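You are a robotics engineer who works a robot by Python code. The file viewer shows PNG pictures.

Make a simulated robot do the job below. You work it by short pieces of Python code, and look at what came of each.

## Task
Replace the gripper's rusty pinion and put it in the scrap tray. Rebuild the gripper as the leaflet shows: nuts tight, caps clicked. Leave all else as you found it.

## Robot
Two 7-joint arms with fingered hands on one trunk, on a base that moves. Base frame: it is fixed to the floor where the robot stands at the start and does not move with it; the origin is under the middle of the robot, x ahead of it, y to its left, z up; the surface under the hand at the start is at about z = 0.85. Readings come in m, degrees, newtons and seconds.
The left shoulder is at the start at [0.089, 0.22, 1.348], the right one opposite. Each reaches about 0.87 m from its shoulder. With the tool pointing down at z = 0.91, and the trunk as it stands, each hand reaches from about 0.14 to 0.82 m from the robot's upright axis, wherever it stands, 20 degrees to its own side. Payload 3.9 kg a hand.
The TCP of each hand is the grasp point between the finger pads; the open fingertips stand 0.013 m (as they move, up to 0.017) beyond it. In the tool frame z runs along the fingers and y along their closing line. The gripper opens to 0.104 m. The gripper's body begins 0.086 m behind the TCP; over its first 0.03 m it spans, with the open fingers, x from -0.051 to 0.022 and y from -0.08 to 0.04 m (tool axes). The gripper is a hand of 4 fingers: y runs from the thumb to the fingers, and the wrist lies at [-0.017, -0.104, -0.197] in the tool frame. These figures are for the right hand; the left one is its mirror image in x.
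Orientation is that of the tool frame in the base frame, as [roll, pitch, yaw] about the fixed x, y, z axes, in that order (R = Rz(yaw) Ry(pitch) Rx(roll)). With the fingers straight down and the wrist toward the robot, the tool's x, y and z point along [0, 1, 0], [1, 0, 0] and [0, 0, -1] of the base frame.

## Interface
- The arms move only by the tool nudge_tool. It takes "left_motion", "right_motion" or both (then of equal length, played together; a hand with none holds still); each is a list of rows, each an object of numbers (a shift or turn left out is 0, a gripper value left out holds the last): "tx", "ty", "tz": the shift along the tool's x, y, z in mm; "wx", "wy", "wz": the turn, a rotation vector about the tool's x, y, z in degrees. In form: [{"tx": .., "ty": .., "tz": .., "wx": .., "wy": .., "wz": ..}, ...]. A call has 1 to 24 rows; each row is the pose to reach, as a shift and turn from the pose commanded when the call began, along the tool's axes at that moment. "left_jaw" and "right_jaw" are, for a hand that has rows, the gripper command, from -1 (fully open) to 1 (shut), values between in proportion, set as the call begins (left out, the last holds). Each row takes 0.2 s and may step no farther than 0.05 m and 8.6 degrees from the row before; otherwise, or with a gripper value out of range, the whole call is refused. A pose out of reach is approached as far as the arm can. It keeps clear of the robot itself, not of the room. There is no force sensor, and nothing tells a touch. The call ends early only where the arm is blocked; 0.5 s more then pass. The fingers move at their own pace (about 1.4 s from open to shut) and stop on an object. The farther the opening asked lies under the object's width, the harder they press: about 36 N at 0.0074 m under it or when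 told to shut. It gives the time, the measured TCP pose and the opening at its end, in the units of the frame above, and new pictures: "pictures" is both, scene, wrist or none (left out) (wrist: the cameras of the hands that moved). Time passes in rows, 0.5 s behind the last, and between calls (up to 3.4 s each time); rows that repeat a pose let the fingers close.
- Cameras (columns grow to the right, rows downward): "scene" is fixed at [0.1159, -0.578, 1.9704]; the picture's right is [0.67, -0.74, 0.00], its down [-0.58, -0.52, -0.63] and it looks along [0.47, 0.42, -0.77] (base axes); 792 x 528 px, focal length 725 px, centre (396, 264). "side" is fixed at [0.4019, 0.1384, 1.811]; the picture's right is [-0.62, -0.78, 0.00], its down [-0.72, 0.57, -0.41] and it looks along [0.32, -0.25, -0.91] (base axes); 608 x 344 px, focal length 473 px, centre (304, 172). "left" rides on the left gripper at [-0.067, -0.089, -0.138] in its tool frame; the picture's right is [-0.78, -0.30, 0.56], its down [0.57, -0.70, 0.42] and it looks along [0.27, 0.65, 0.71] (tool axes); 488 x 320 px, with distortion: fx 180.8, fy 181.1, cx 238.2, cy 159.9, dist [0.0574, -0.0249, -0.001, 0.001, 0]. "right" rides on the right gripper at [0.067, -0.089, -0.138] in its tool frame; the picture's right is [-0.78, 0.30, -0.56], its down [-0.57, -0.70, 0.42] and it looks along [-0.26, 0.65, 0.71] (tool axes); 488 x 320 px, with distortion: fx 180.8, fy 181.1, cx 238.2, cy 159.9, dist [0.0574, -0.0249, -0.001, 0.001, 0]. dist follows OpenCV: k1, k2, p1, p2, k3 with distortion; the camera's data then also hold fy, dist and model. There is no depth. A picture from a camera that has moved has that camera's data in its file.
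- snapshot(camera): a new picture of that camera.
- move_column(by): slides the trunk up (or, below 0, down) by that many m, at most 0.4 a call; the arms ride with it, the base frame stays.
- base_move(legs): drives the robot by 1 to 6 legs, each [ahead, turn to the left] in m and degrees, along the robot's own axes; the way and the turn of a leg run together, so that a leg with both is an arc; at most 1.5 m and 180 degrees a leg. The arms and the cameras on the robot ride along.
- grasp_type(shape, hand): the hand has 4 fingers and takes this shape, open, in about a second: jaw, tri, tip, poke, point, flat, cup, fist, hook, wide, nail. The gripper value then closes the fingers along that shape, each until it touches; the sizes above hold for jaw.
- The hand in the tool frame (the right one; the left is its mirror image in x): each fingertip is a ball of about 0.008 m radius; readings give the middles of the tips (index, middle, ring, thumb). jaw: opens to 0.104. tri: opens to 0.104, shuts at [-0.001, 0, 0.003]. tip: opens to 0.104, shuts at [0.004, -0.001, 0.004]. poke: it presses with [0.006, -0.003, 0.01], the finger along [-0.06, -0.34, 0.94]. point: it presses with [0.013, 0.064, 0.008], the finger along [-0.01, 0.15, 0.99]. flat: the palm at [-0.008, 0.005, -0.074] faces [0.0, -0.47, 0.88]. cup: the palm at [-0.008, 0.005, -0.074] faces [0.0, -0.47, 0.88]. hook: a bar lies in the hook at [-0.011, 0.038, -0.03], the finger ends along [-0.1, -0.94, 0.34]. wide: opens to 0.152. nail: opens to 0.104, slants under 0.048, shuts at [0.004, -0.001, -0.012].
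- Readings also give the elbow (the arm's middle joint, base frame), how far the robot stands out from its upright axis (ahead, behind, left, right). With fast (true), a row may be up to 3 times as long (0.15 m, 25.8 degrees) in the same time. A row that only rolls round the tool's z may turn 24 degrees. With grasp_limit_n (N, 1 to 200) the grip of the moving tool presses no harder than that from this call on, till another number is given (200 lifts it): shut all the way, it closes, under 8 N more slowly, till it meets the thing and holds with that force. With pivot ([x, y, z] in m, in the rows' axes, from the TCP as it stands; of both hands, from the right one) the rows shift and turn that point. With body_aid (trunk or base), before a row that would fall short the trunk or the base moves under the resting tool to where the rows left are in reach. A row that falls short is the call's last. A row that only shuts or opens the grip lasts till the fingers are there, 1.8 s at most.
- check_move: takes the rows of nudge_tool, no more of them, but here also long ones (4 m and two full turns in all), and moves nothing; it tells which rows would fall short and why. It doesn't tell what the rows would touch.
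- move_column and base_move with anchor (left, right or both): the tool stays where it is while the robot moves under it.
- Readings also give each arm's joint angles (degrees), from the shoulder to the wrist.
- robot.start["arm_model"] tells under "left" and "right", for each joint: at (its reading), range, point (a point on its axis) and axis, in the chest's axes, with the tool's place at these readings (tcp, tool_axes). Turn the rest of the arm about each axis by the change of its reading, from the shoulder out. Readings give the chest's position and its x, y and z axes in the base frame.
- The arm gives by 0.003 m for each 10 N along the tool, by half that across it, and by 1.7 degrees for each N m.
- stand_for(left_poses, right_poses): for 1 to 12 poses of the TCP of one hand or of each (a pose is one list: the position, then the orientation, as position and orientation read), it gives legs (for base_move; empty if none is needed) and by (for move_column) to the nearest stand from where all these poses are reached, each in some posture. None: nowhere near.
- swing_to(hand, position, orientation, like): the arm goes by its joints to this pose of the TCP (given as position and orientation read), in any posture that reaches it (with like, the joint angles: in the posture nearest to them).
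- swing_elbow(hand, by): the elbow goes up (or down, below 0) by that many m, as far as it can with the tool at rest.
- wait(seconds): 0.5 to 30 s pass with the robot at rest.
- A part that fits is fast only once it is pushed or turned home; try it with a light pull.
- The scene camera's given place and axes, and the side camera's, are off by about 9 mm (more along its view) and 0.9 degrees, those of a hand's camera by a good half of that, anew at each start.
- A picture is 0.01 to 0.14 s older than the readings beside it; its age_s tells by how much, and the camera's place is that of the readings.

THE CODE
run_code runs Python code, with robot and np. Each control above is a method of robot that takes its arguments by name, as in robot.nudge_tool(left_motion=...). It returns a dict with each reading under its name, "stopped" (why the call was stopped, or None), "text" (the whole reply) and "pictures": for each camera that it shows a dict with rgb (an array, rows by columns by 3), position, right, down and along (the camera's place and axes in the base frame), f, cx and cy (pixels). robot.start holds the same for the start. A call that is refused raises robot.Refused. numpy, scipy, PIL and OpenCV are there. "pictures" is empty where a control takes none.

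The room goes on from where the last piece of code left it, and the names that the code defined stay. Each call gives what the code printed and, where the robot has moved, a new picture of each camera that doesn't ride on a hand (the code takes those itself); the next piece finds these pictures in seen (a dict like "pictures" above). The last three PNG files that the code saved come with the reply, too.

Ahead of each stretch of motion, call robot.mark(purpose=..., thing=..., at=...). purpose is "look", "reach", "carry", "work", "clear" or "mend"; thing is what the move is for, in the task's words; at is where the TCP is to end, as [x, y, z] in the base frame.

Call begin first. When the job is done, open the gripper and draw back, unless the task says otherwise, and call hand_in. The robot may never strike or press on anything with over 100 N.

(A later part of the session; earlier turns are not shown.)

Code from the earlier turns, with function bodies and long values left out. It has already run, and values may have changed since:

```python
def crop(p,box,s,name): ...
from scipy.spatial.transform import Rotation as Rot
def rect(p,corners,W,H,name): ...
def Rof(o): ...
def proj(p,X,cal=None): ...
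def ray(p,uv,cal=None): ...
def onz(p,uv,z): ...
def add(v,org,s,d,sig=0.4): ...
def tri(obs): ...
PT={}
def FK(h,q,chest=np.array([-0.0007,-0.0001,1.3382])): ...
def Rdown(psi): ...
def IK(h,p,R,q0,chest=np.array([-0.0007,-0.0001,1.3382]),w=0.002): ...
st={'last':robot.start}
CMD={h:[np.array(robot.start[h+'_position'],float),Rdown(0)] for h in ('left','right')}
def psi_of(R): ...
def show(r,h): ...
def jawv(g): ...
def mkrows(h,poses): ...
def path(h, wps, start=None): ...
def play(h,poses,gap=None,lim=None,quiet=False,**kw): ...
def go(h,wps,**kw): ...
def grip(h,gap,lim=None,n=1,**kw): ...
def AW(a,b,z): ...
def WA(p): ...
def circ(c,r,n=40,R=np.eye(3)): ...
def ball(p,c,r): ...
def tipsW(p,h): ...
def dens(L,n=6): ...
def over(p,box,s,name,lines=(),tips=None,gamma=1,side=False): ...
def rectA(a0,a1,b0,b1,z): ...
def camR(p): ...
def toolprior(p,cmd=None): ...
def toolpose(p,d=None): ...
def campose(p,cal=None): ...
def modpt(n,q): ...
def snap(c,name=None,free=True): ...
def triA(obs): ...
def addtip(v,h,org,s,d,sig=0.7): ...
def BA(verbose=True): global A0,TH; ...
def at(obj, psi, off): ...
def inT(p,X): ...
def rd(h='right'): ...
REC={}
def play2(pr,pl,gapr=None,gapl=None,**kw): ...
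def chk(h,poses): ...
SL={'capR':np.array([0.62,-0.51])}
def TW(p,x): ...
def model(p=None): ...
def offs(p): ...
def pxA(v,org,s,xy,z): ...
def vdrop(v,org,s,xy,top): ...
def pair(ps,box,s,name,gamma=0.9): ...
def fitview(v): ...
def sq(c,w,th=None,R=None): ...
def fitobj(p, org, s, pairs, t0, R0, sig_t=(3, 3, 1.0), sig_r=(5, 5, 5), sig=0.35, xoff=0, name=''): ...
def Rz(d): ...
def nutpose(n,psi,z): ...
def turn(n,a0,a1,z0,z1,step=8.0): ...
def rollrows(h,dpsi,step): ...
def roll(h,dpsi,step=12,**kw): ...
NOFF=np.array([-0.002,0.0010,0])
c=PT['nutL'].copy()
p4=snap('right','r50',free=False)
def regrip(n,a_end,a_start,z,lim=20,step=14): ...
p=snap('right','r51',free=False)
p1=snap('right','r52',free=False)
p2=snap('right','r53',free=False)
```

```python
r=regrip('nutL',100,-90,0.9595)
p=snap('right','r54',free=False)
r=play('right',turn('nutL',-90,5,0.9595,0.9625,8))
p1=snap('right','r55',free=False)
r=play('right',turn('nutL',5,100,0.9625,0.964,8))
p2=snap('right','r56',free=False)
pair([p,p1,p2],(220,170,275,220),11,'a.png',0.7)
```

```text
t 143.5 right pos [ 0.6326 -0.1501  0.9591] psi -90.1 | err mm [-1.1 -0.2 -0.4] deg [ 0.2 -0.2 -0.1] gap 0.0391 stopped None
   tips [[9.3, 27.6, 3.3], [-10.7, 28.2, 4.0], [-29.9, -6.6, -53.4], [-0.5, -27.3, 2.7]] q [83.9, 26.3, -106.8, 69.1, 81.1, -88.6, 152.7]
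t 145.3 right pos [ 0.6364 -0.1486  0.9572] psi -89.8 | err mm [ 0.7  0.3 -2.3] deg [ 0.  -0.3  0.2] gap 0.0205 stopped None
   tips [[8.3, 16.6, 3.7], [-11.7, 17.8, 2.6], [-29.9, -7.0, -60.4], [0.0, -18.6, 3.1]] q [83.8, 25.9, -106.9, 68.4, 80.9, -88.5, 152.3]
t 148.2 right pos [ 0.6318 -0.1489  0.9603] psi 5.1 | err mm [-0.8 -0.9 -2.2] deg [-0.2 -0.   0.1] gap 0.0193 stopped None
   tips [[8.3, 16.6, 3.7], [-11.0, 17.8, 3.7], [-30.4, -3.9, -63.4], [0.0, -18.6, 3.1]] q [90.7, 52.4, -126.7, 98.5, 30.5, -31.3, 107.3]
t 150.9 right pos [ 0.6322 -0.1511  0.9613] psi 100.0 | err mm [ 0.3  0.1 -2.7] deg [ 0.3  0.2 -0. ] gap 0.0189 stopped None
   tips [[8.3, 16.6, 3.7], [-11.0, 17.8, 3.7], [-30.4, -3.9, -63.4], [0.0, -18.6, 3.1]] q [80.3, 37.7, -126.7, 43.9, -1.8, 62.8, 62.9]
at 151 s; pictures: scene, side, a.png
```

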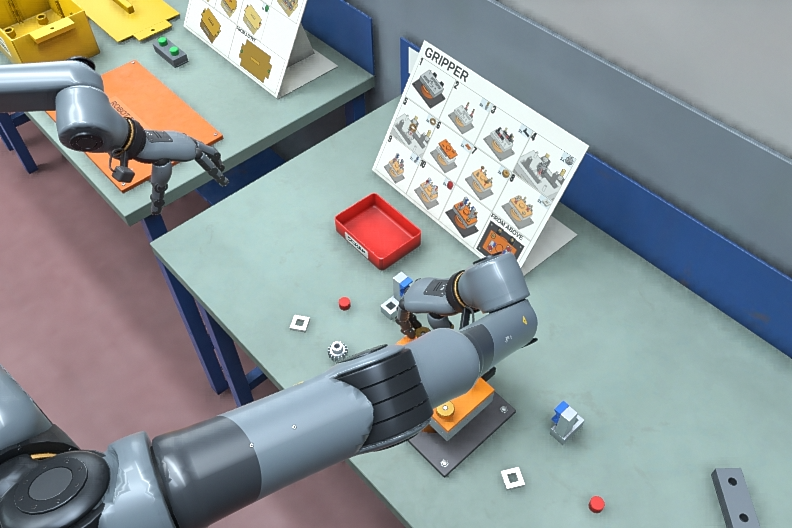

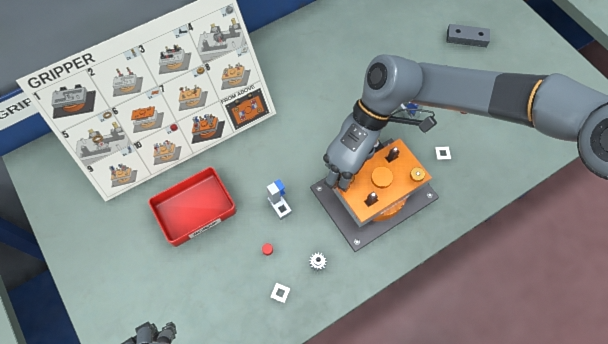

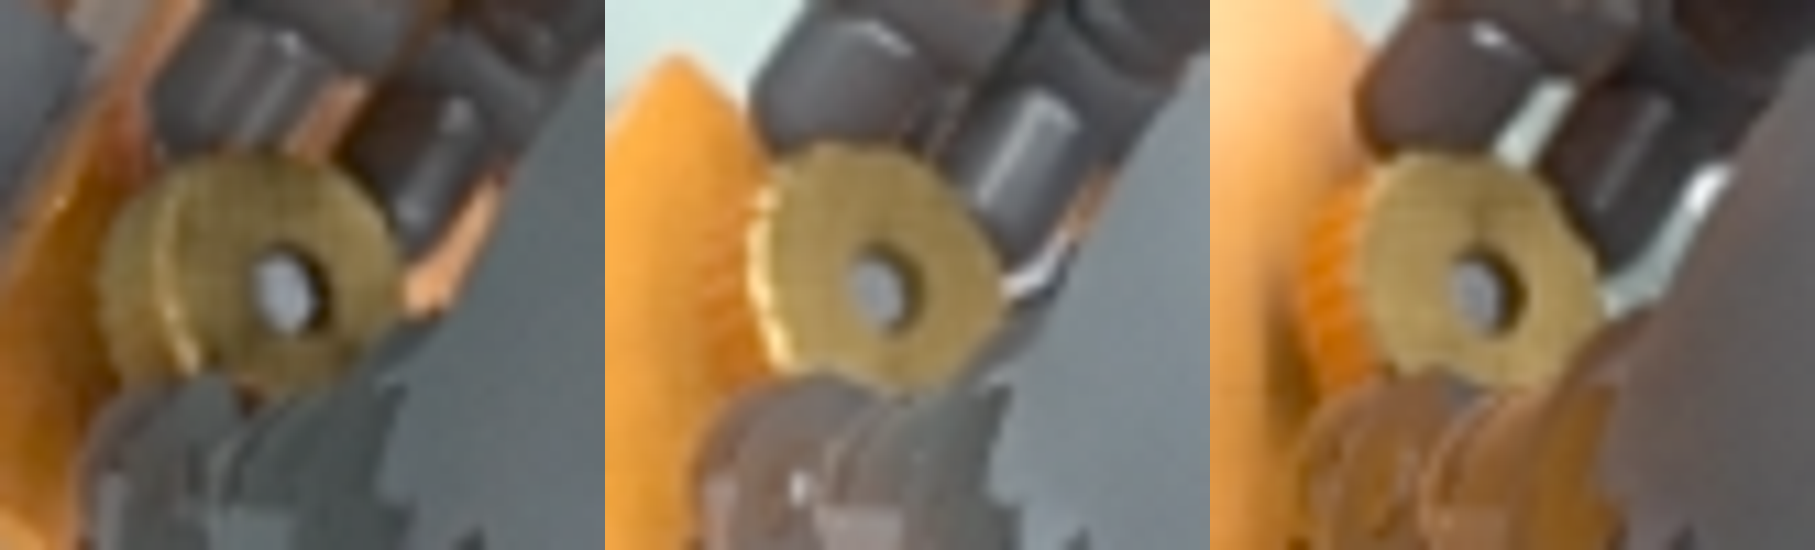

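```python
r=regrip('nutL',100,-90,0.9602)
p=snap('right','r57',free=False)
r=play('right',turn('nutL',-90,5,0.9602,0.9635,8))
p1=snap('right','r58',free=False)
r=play('right',turn('nutL',5,100,0.9635,0.9655,8))
p2=snap('right','r59',free=False)
pair([p,p1,p2],(220,170,275,220),11,'a.png',0.7)
```

```text
t 155.3 right pos [ 0.6318 -0.15    0.9594] psi -90.0 | err mm [-1.9 -0.1 -0.8] deg [ 0.   0.2 -0. ] gap 0.0387 stopped None
   tips [[9.1, 26.8, 4.7], [-10.9, 27.1, 3.4], [-29.8, -7.4, -53.5], [0.7, -27.6, 3.0]] q [83.6, 26.6, -105.8, 69.4, 80.7, -89.6, 152.2]
t 156.6 right pos [ 0.6352 -0.1482  0.9591] psi -89.8 | err mm [-0.5  0.7 -1.1] deg [-0.1  0.3  0.2] gap 0.0233 stopped None
   tips [[7.8, 16.8, 2.3], [-10.6, 17.5, 2.3], [-30.2, -7.2, -56.7], [-0.5, -19.4, 2.1]] q [83.4, 25.9, -105.8, 68.0, 80.5, -89.4, 151.4]
t 159.5 right pos [ 0.6323 -0.1467  0.9601] psi 5.0 | err mm [-0.3  1.3 -3.4] deg [-0.4  0.1 -0. ] gap 0.0213 stopped None
   tips [[7.8, 16.8, 2.3], [-11.0, 18.3, 3.4], [-29.1, -4.6, -64.1], [1.2, -17.5, 2.2]] q [89.2, 52.7, -125.1, 98.5, 30.4, -32.5, 106.3]
t 162.3 right pos [ 0.6299 -0.152   0.9615] psi 100.2 | err mm [-2.  -0.8 -4. ] deg [-0.1  0.4  0.2] gap 0.0206 stopped None
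   tips [[8.6, 15.8, 4.1], [-11.0, 18.3, 3.4], [-29.1, -4.6, -64.1], [-0.7, -18.4, 2.4]] q [80.7, 38.2, -126.5, 44.9, -2.6, 62.7, 63.4]
at 162 s; pictures: scene, side, a.png
```

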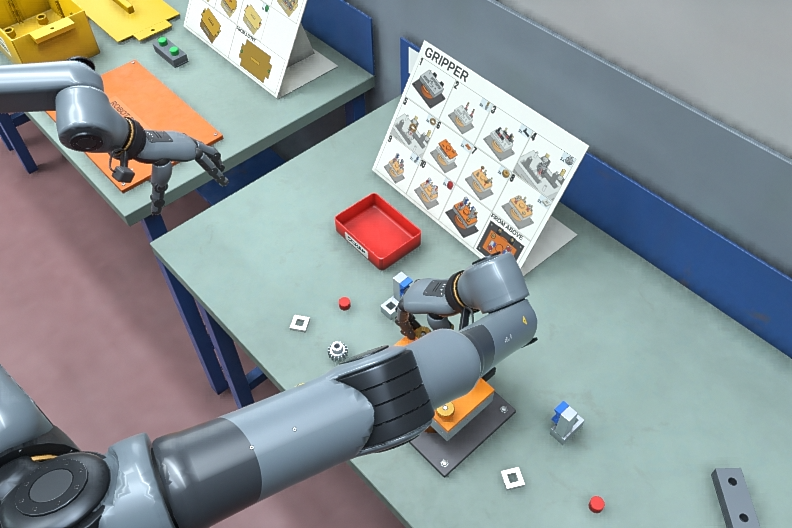

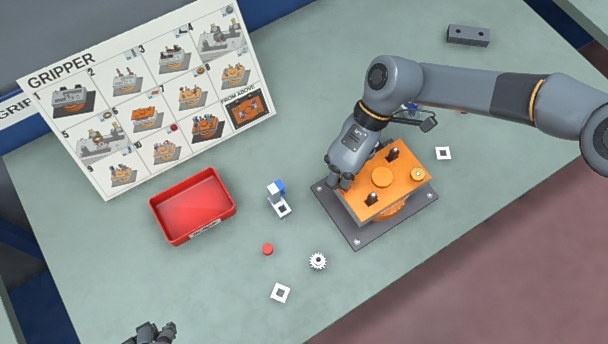

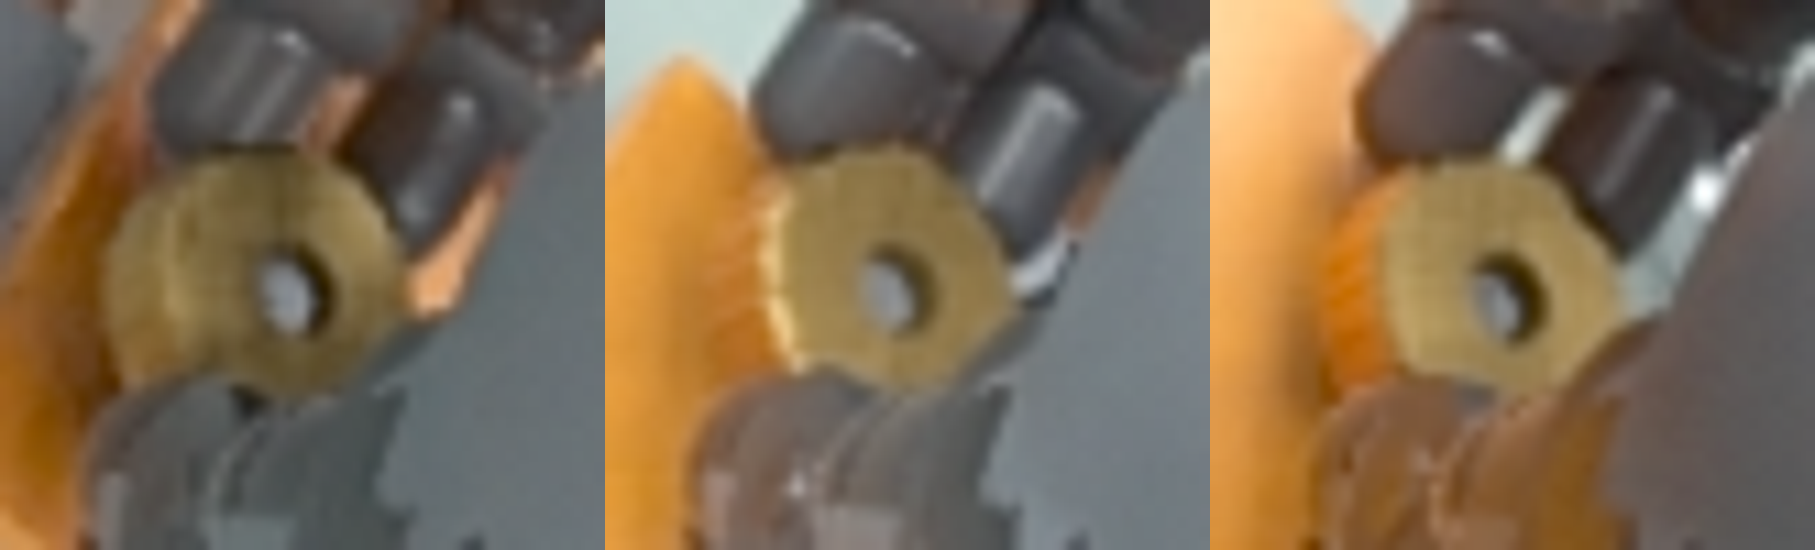

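```python
import time; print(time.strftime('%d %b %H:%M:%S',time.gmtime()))
r=regrip('nutL',100,-90,0.961)
p=snap('right','r60',free=False)
r=play('right',turn('nutL',-90,5,0.961,0.964,8))
p1=snap('right','r61',free=False)
r=play('right',turn('nutL',5,100,0.964,0.966,8))
p2=snap('right','r62',free=False)
pair([p,p1,p2],(220,170,275,220),11,'a.png',0.7); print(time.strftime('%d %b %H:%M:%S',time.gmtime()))
```

```text
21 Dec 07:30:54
t 167.2 right pos [ 0.6343 -0.1498  0.9612] psi -90.0 | err mm [0.6 0.1 0.2] deg [ 0.1 -0.2  0. ] gap 0.0388 stopped None
   tips [[9.0, 27.0, 4.5], [-10.7, 27.2, 3.6], [-29.7, -7.0, -53.9], [-0.1, -28.2, 3.3]] q [83.7, 26.3, -106.4, 69.0, 80.6, -88.9, 152.4]
t 168.5 right pos [ 0.6369 -0.1496  0.9593] psi -90.0 | err mm [ 1.2 -0.7 -1.7] deg [ 0.1 -0.2  0. ] gap 0.0212 stopped None
   tips [[7.9, 17.2, 4.8], [-11.1, 17.7, 4.0], [-29.7, -6.6, -56.4], [-0.5, -18.8, 2.2]] q [83.5, 25.8, -106.3, 68.0, 80.6, -88.8, 151.9]
t 171.4 right pos [ 0.6332 -0.1485  0.9619] psi 5.1 | err mm [ 0.6 -0.5 -2.1] deg [-0.3 -0.   0.1] gap 0.0192 stopped None
   tips [[7.6, 16.2, 4.7], [-11.1, 17.7, 4.0], [-30.1, -4.2, -64.3], [0.9, -18.8, 2.8]] q [90.0, 53.0, -125.2, 98.9, 31.1, -32.4, 105.8]
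t 174.2 right pos [ 0.6315 -0.1515  0.9624] psi 100.2 | err mm [-0.4 -0.3 -3.6] deg [-0.1  0.4  0.2] gap 0.0187 stopped None
   tips [[7.6, 16.2, 4.7], [-11.1, 17.7, 4.0], [-31.0, -4.0, -64.3], [0.1, -18.7, 3.2]] q [80.4, 37.9, -126.0, 44.0, -3.1, 63.2, 63.7]
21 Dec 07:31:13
at 174 s; pictures: scene, side, a.png
```

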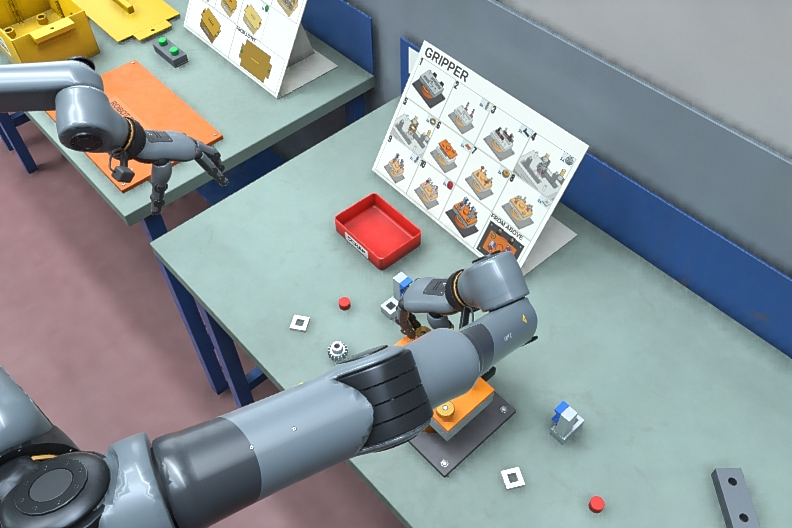

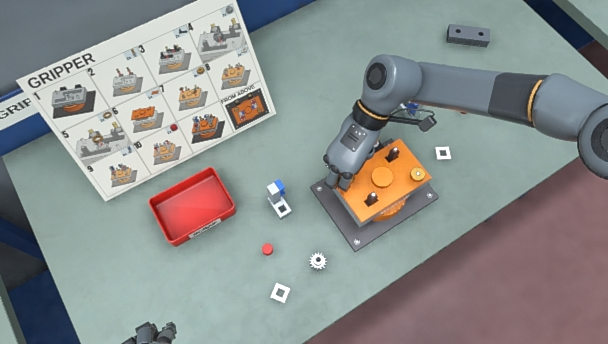

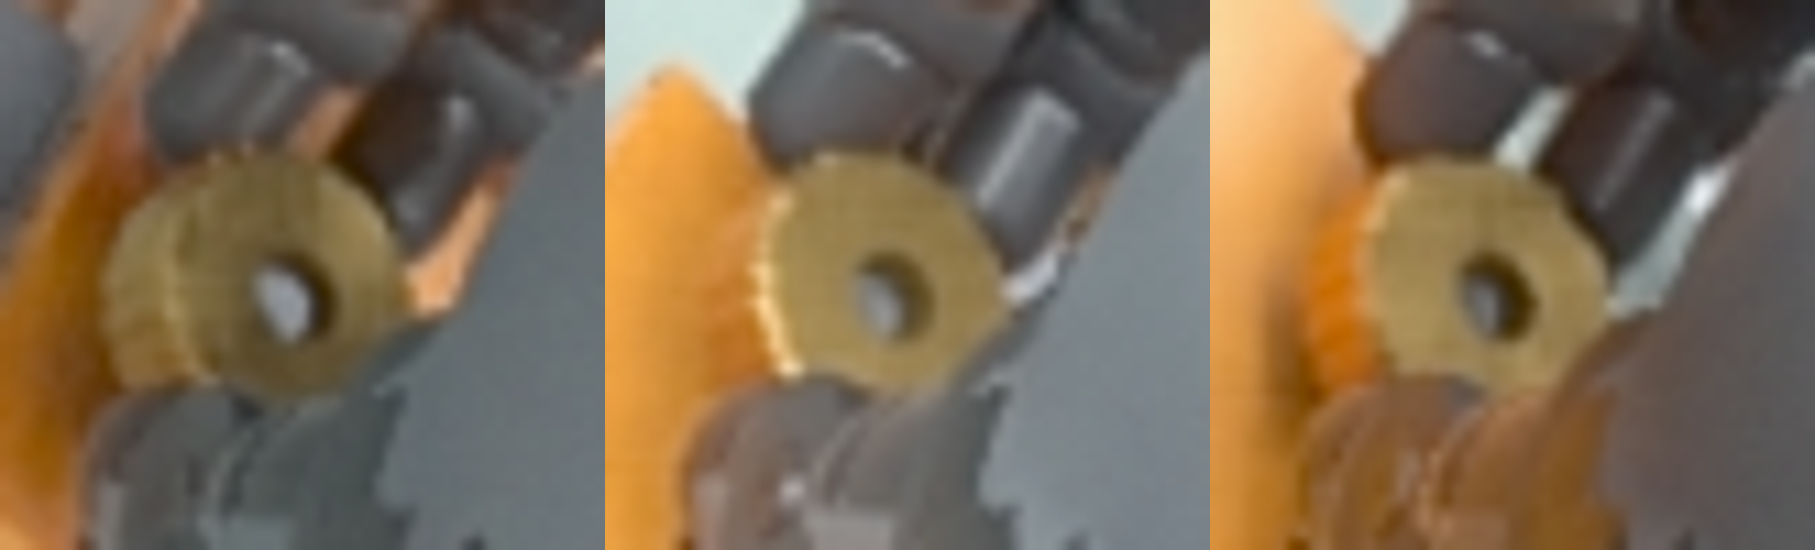

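```python
def proll(h,dpsi,step,piv,quiet=False):
    k=int(np.ceil(abs(dpsi)/step)); p0,R0=CMD[h]; c=p0+R0@piv
    r=robot.nudge_tool(**{h+'_motion':[dict(wz=float(-dpsi*i/k)) for i in range(1,k+1)]},pivot=[float(x) for x in piv]); st['last']=r
    R1=Rot.from_euler('z',dpsi,degrees=True).as_matrix()@R0; CMD[h]=[c-R1@piv,R1]
    if not quiet: show(r,h)
    if r['stopped']: print(r['text']); raise RuntimeError('stopped')
    return r
def stroke_off(n,a0,a1,z,bias=0.0035,lim=16):
    play('right',[nutpose(n,a1,z)]*3,gap=0.038,quiet=True)
    proll('right',a0-a1,19,NOFF,quiet=True)
    play('right',[nutpose(n,a0,z)]*4+[nutpose(n,a0,z+bias)],gap=0,lim=lim,quiet=True)
    r=proll('right',a1-a0,14,NOFF)
    return r['right_position'][2]-CMD['right'][0][2]
ps=[]
for k in (6,7):
    e=stroke_off('nutL',-90,100,0.9572+0.00066*k+0.0002,0.0045)
    ps.append(snap('right',free=False)); print(k+1,'strokes, z err',round(e*1000,1))
    if e>-0.0013: break
pair(ps,(220,170,275,220),14,'a.png',0.7)
```

```text
t 184.5 right pos [ 0.6309 -0.1515  0.9635] psi 100.3 | err mm [-1.  -0.3 -2.4] deg [-0.2  0.3  0.3] gap 0.0195 stopped None
   tips [[7.8, 14.9, 3.9], [-10.3, 18.4, 4.1], [-30.5, -5.4, -63.4], [1.2, -20.4, 3.4]] q [81.0, 38.1, -127.1, 45.1, -1.9, 62.3, 63.1]
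7 strokes, z err -2.4
t 194.1 right pos [ 0.6313 -0.1513  0.9684] psi 100.5 | err mm [-0.6 -0.1  1.9] deg [-0.1 -0.   0.5] gap 0.0205 stopped None
   tips [[8.4, 17.1, 4.5], [-11.2, 18.4, 4.3], [-30.4, -3.9, -64.5], [-1.4, -19.7, 1.8]] q [81.2, 38.3, -126.7, 44.9, -2.5, 63.0, 63.3]
8 strokes, z err 1.9
at 194 s; pictures: scene, side, a.png
```

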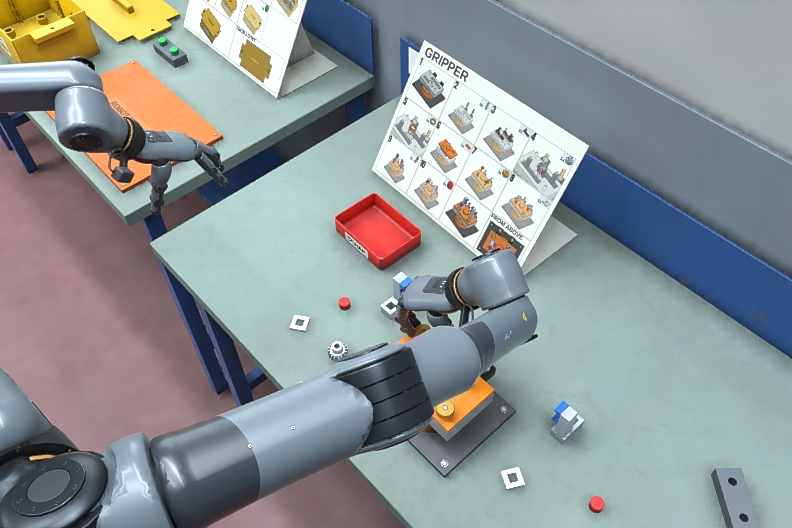

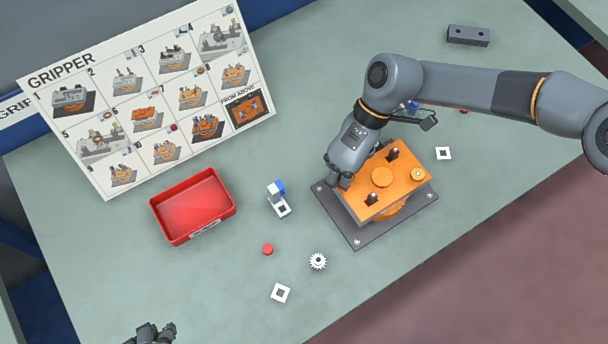

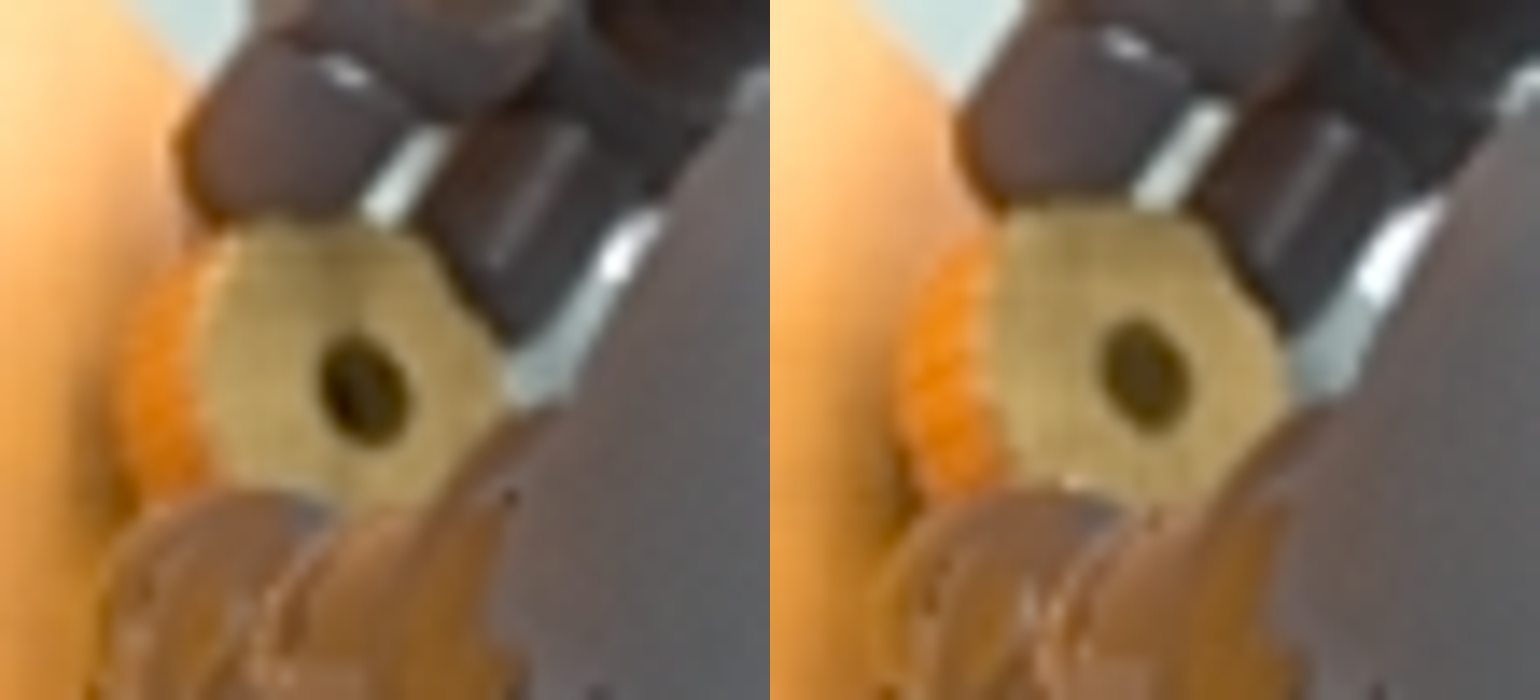

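```python
r=play('right',[nutpose('nutL',100,z) for z in(0.9685,0.9705)])
assert r['right_position'][2]>0.9688
r=play('right',[nutpose('nutL',100,z) for z in(0.974,0.978,0.982,0.987)])
p=snap('right','r63')
over(p,(190,150,290,250),9,'a.png',[circ(PT['nutL'],0.004),circ(PT['nutL']-[0,0,0.0165],0.004)],gamma=0.7,side=True)
```

```text
t 194.9 right pos [ 0.6305 -0.1519  0.9699] psi 100.0 | err mm [-1.4 -0.7 -0.6] deg [-0.   0.1 -0. ] gap 0.0197 stopped None
   tips [[8.4, 17.1, 4.5], [-11.0, 19.2, 4.4], [-30.4, -3.9, -64.5], [0.1, -19.0, 3.4]] q [81.7, 38.7, -126.7, 45.7, -2.5, 62.6, 63.8]
t 196.2 right pos [ 0.631  -0.1522  0.9877] psi 100.0 | err mm [-0.9 -1.   0.7] deg [-0.   0.1 -0. ] gap 0.0203 stopped None
   tips [[8.4, 17.1, 4.5], [-10.7, 18.0, 4.3], [-30.4, -3.9, -64.5], [0.1, -19.0, 3.4]] q [83.7, 40.3, -126.5, 48.1, -3.4, 62.6, 65.1]
at 196 s; pictures: scene, side, a.png
```

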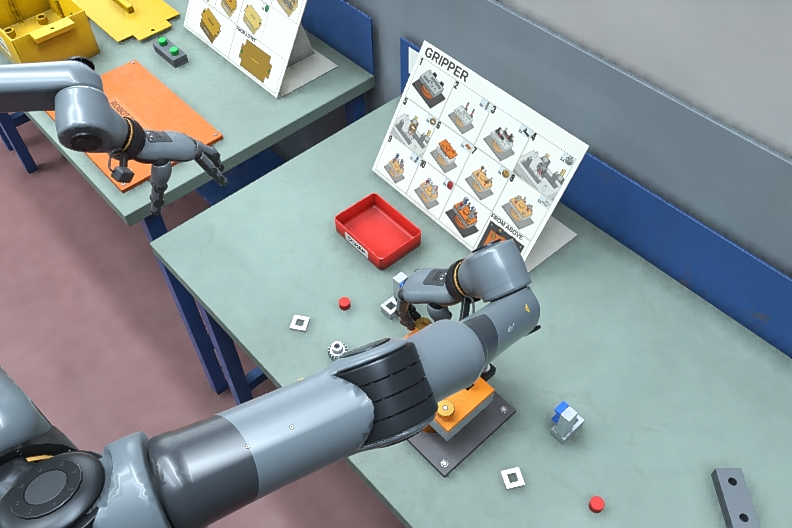

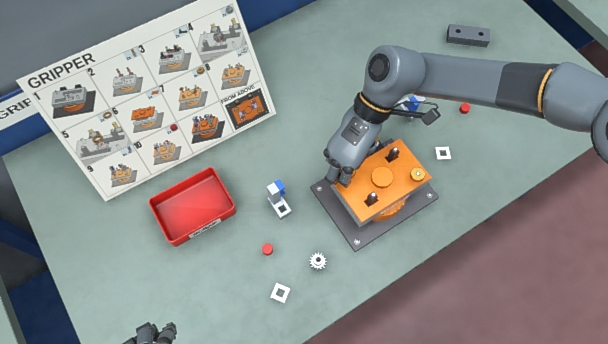

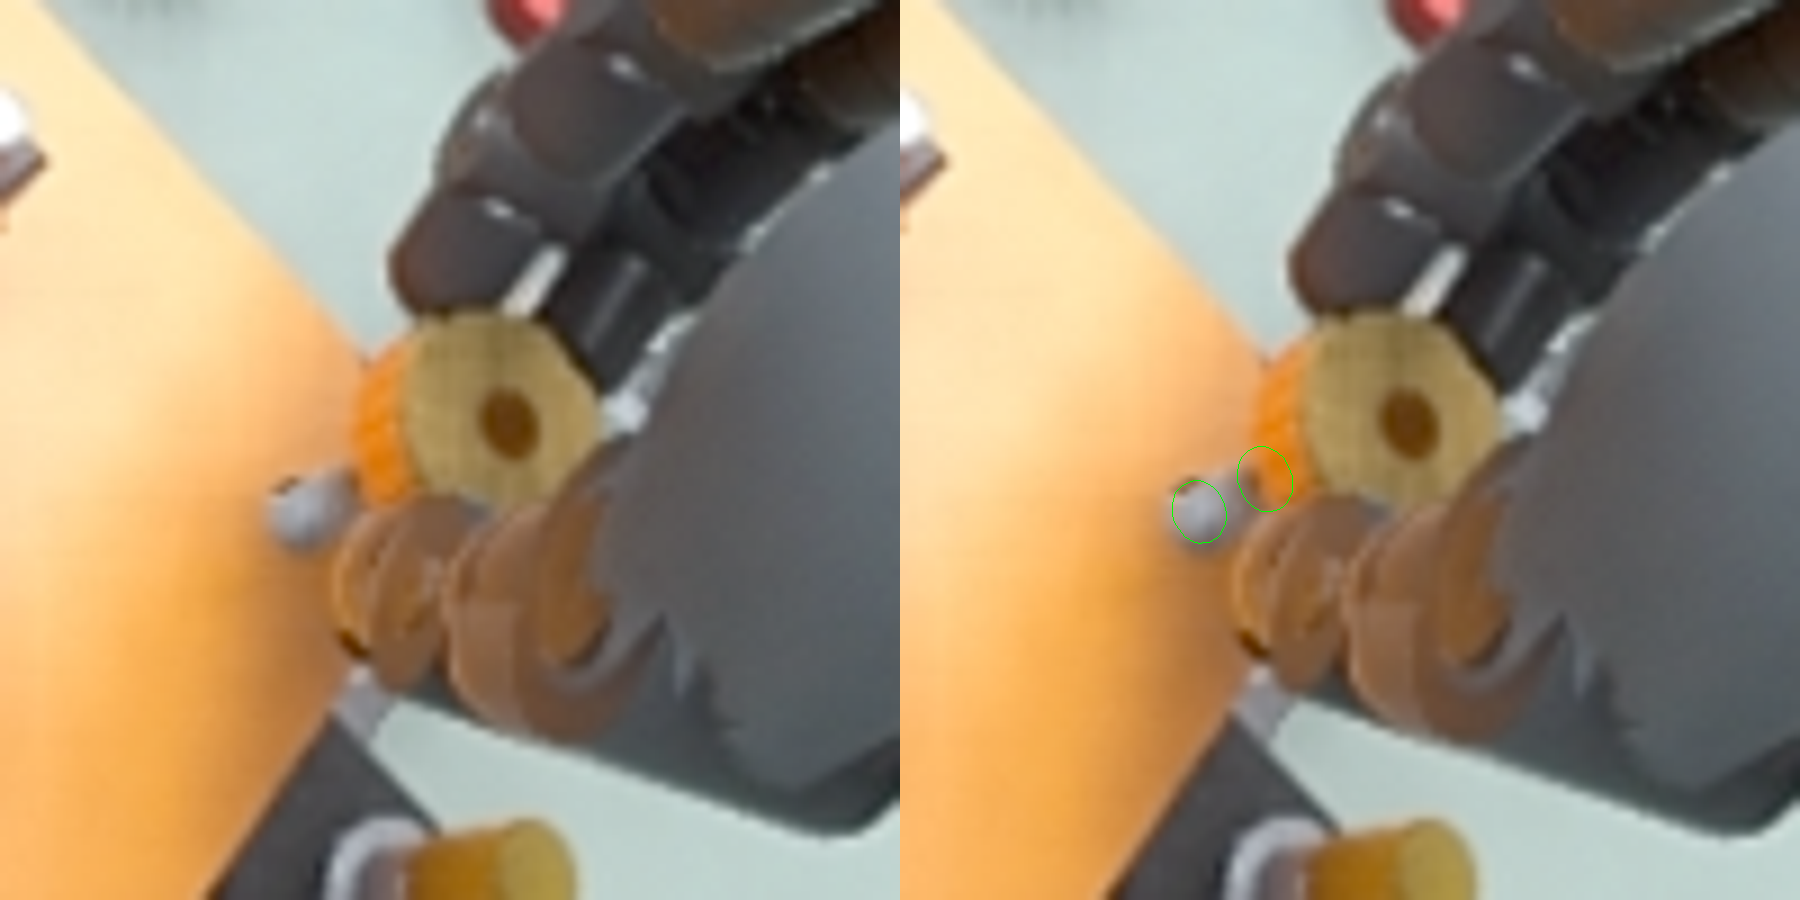

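```python
SL['nutL']=np.array([0.618,-0.04]); PNL=15
G=CMD['right'][0].copy()
robot.mark(purpose='carry',thing='left nut',at=[*SL['nutL'],0.867])
r=go('right',[(G+[0,0.008,0.012],95,0.015),((0.622,-0.06,1.0),45,0.03),((*SL['nutL'],0.93),PNL,0.03),((*SL['nutL'],0.879),PNL,0.02),((*SL['nutL'],0.871),PNL,0.004),((*SL['nutL'],0.8675),PNL,0.002)])
p=snap('right','r64',free=False)
robot.mark(purpose='clear',thing='left nut',at=[*SL['nutL'],0.90])
r=grip('right',0.039)
REC['nutL_tab']=(CMD['right'][0].copy(),CMD['right'][1].copy())
p2=snap('right','r65',free=False)
pair([p,p2],(205,150,295,245),9,'a.png',0.8)
```

```text
t 200.4 right pos [ 0.6167 -0.0403  0.8679] psi 15.3 | err mm [-1.3 -0.3  0.4] deg [0.1 0.2 0.3] gap 0.021 stopped None
   tips [[7.9, 17.8, 3.5], [-10.7, 18.0, 4.3], [-30.4, -3.9, -64.5], [0.1, -19.0, 3.4]] q [80.9, 31.2, -126.8, 80.3, 21.5, -27.3, 114.7]
t 201.9 right pos [ 0.6168 -0.0402  0.8683] psi 15.3 | err mm [-1.2 -0.2  0.8] deg [0.2 0.1 0.3] gap 0.039 stopped None
   tips [[8.8, 26.5, 3.5], [-10.0, 26.7, 3.7], [-29.4, -6.6, -55.2], [0.2, -29.2, 3.4]] q [80.9, 31.2, -126.8, 80.3, 21.5, -27.3, 114.7]
at 202 s; pictures: scene, side, a.png
```

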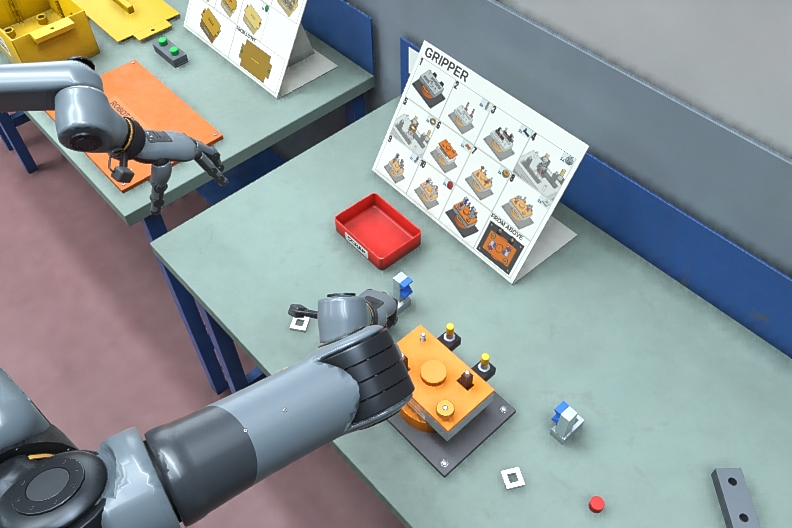

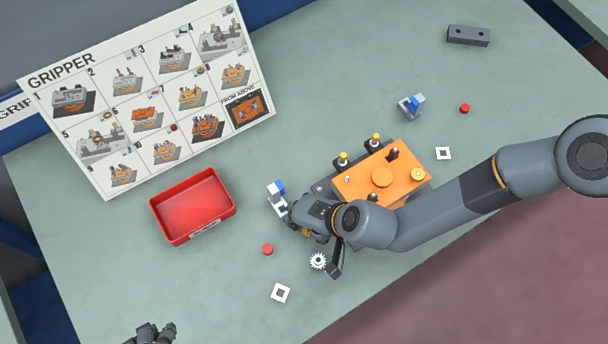

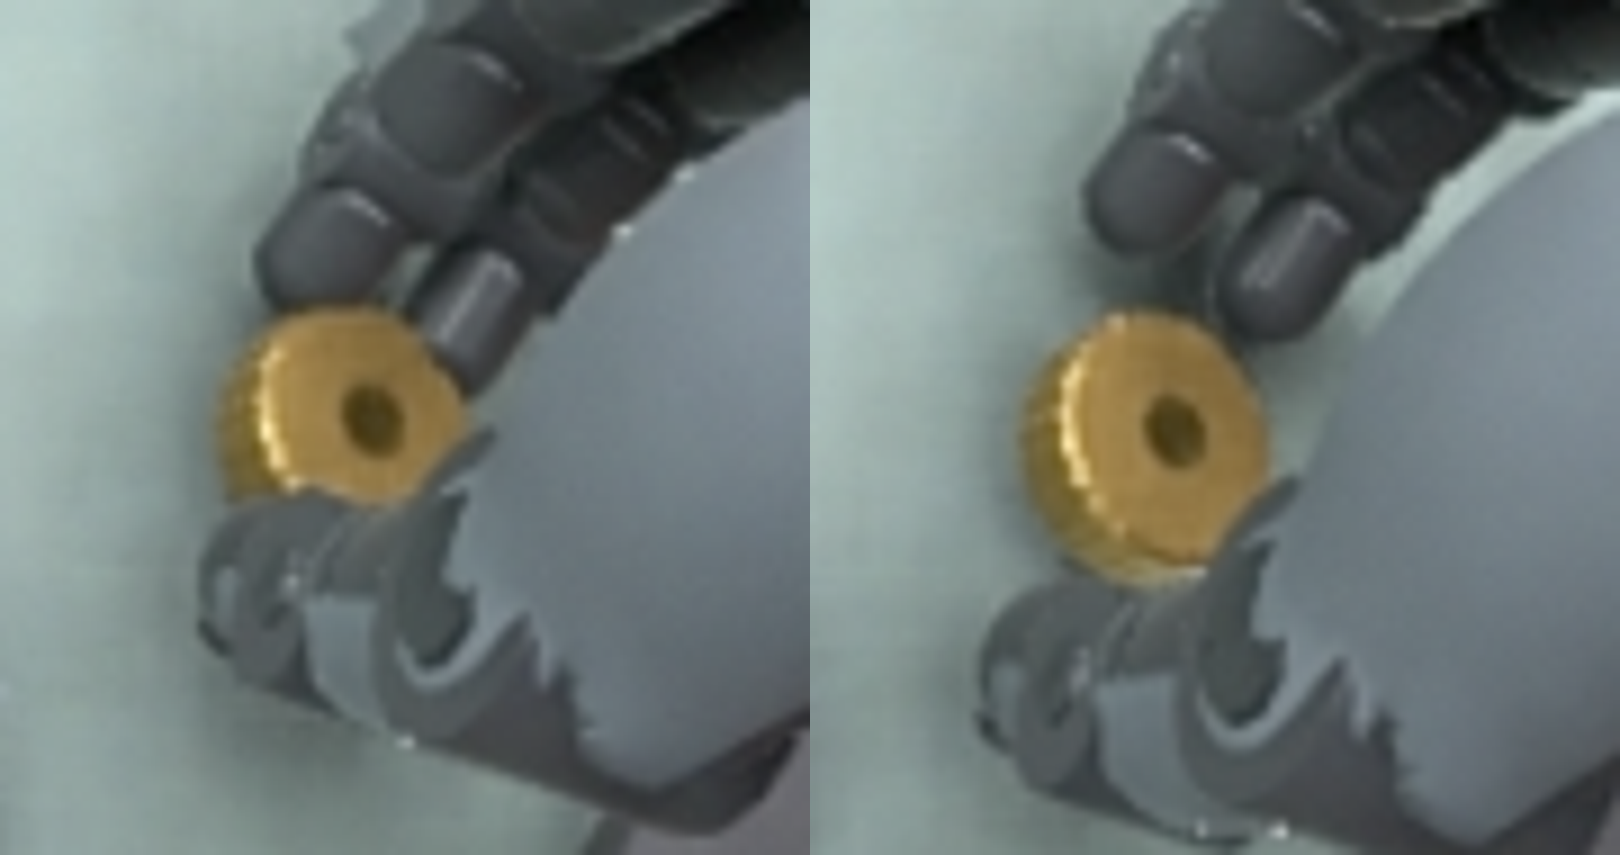

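```python
G,_=nutpose('nutR',-92,0.9575)
robot.mark(purpose='reach',thing='right nut',at=G.tolist())
P0=CMD['right'][0]
r=go('right',[(P0+[0,0,0.025],PNL,0.025),((0.605,-0.045,0.97),0,0.04),((0.585,-0.09,1.008),-22,0.04),((0.56,-0.22,1.008),-72,0.035),((G[0],G[1],0.995),-92,0.03),(G+[0,0,0.014],-92,0.012)],gap=0.039)
p=snap('right','r66')
over(p,(90,60,320,280),5.5,'a.png',model()+[circ(PT['nutR'],0.004),circ(PT['nutR'],0.014),circ(PT['nutL'],0.004),circ(PT['pinL'],0.0035),circ(PT['pinR'],0.0035),circ(PT['sL'],0.006),circ(PT['sR'],0.006)],tips='right',gamma=0.9)
chk('right',[nutpose('nutR',a,0.9575) for a in range(-92,159,25)])
```

```text
t 206.0 right pos [ 0.5547 -0.2607  0.9715] psi -92.1 | err mm [-0.6  0.6  0. ] deg [ 0.1  0.1 -0.1] gap 0.039 stopped None
   tips [[8.8, 26.5, 3.5], [-10.0, 26.7, 3.7], [-30.0, -7.9, -54.2], [0.2, -29.2, 3.4]] q [92.5, 50.1, -119.9, 101.3, 80.4, -80.5, 162.6]
right hand would fall short: row 9, 10, 11 (row 9: joint 3, 7 at its end (1 is at the shoulder); short by 0.001 m and 106.0 degrees; another posture of the arm reaches the last pose; with body_aid the robot looks for a place from which the rows are in reach)
right fingertips at the last pose, as now bent (base frame): [[0.525, -0.263, 0.953], [0.532, -0.244, 0.953], [0.571, -0.239, 1.011], [0.58, -0.275, 0.954]]
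at 206 s; pictures: scene, side, a.png
```

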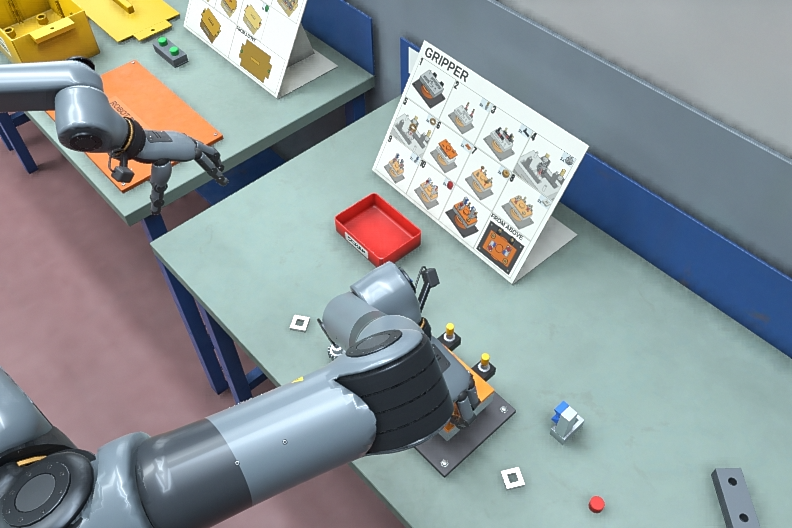

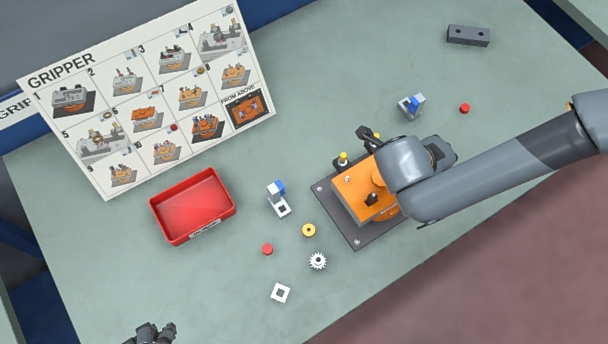

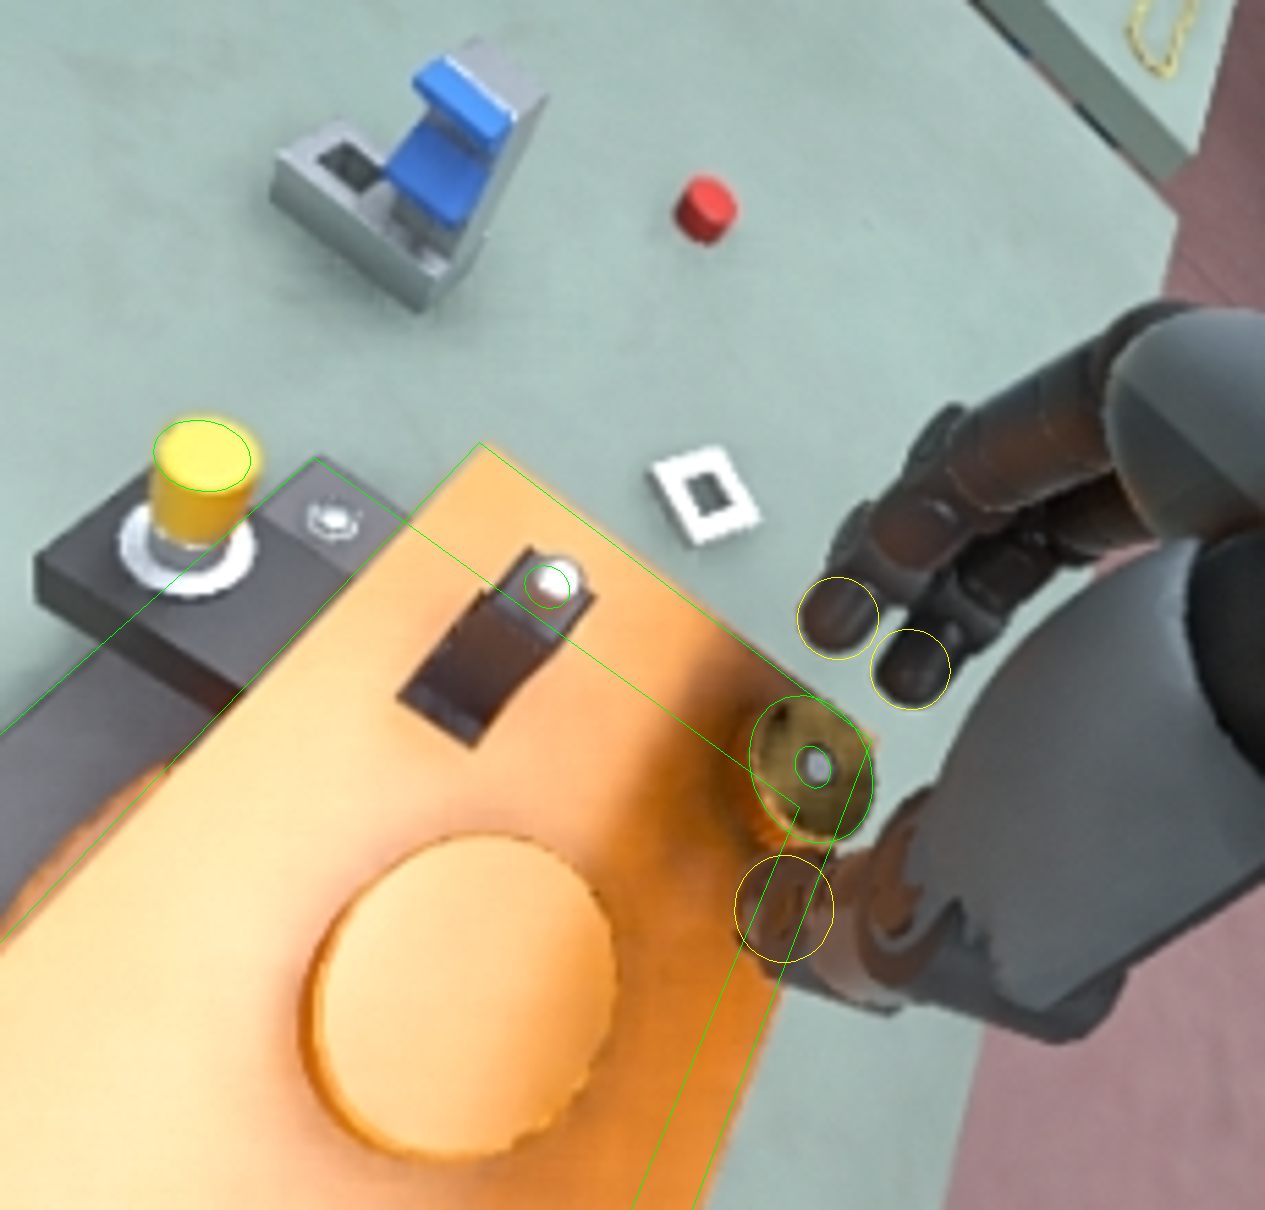

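```python
print(robot.check_move(right_motion=[dict(tz=14,wz=-float(a)) for a in range(0,251,25)])['text'])
add('r66',(90,60),5.5,dict(nutR=(816,767),sR=(205,453),bFR=(317,455),tFR=(333,519),cFR=(483,441)),0.4); fitview('r66')
r=go('right',[(G,-92,0.005)])
r=grip('right',0,lim=28)
robot.mark(purpose='work',thing='right nut',at=nutpose('nutR',158,0.967)[0].tolist())
r=proll('right',40,6,NOFF)
r=proll('right',210,14,NOFF)
p=snap('right','r67',free=False); pair([p],(200,150,290,240),9,'a.png',0.7)
```

```text
every row is in reach
right fingertips at the last pose, as now bent (base frame): [[0.527, -0.259, 0.953], [0.534, -0.241, 0.953], [0.573, -0.236, 1.011], [0.582, -0.272, 0.954]]
r66 d [ 0.2  0.2 -0.5] [ 0.04 -0.    0.04] rms 0.70
t 206.8 right pos [ 0.5556 -0.261   0.9566] psi -92.1 | err mm [ 0.3  0.3 -0.9] deg [ 0.1  0.1 -0.1] gap 0.039 stopped None
   tips [[8.8, 26.5, 3.5], [-10.0, 26.7, 3.7], [-30.0, -7.9, -54.2], [0.2, -29.2, 3.4]] q [91.8, 48.3, -121.3, 99.6, 80.4, -78.7, 163.1]
t 208.1 right pos [ 0.5553 -0.2614  0.9568] psi -92.1 | err mm [ 0.  -0.1 -0.7] deg [ 0.1  0.1 -0.1] gap 0.0225 stopped None
   tips [[8.5, 18.1, 4.9], [-11.5, 19.0, 3.7], [-30.4, -7.4, -55.3], [-0.3, -19.4, 3.3]] q [91.9, 48.4, -121.3, 99.8, 80.3, -78.7, 163.2]
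t 210.0 right pos [ 0.5539 -0.258   0.9574] psi -51.9 | err mm [-0.3  2.2 -0.1] deg [-0.1  0.2  0.1] gap 0.0195 stopped None
   tips [[8.0, 17.3, 3.6], [-11.5, 19.0, 3.7], [-29.7, -4.0, -64.0], [-0.7, -17.0, 2.8]] q [87.0, 61.3, -122.0, 113.3, 46.4, -69.2, 141.3]
t 213.4 right pos [ 0.5529 -0.2669  0.9571] psi 158.0 | err mm [-0.5 -2.4 -0.4] deg [ 0.   0.1 -0. ] gap 0.0197 stopped None
   tips [[8.6, 15.8, 3.3], [-11.2, 18.7, 4.3], [-29.7, -4.0, -64.0], [-0.5, -18.2, 2.0]] q [79.8, 41.9, -125.7, 41.4, -30.1, 90.4, 18.5]
at 213 s; pictures: scene, side, a.png
```

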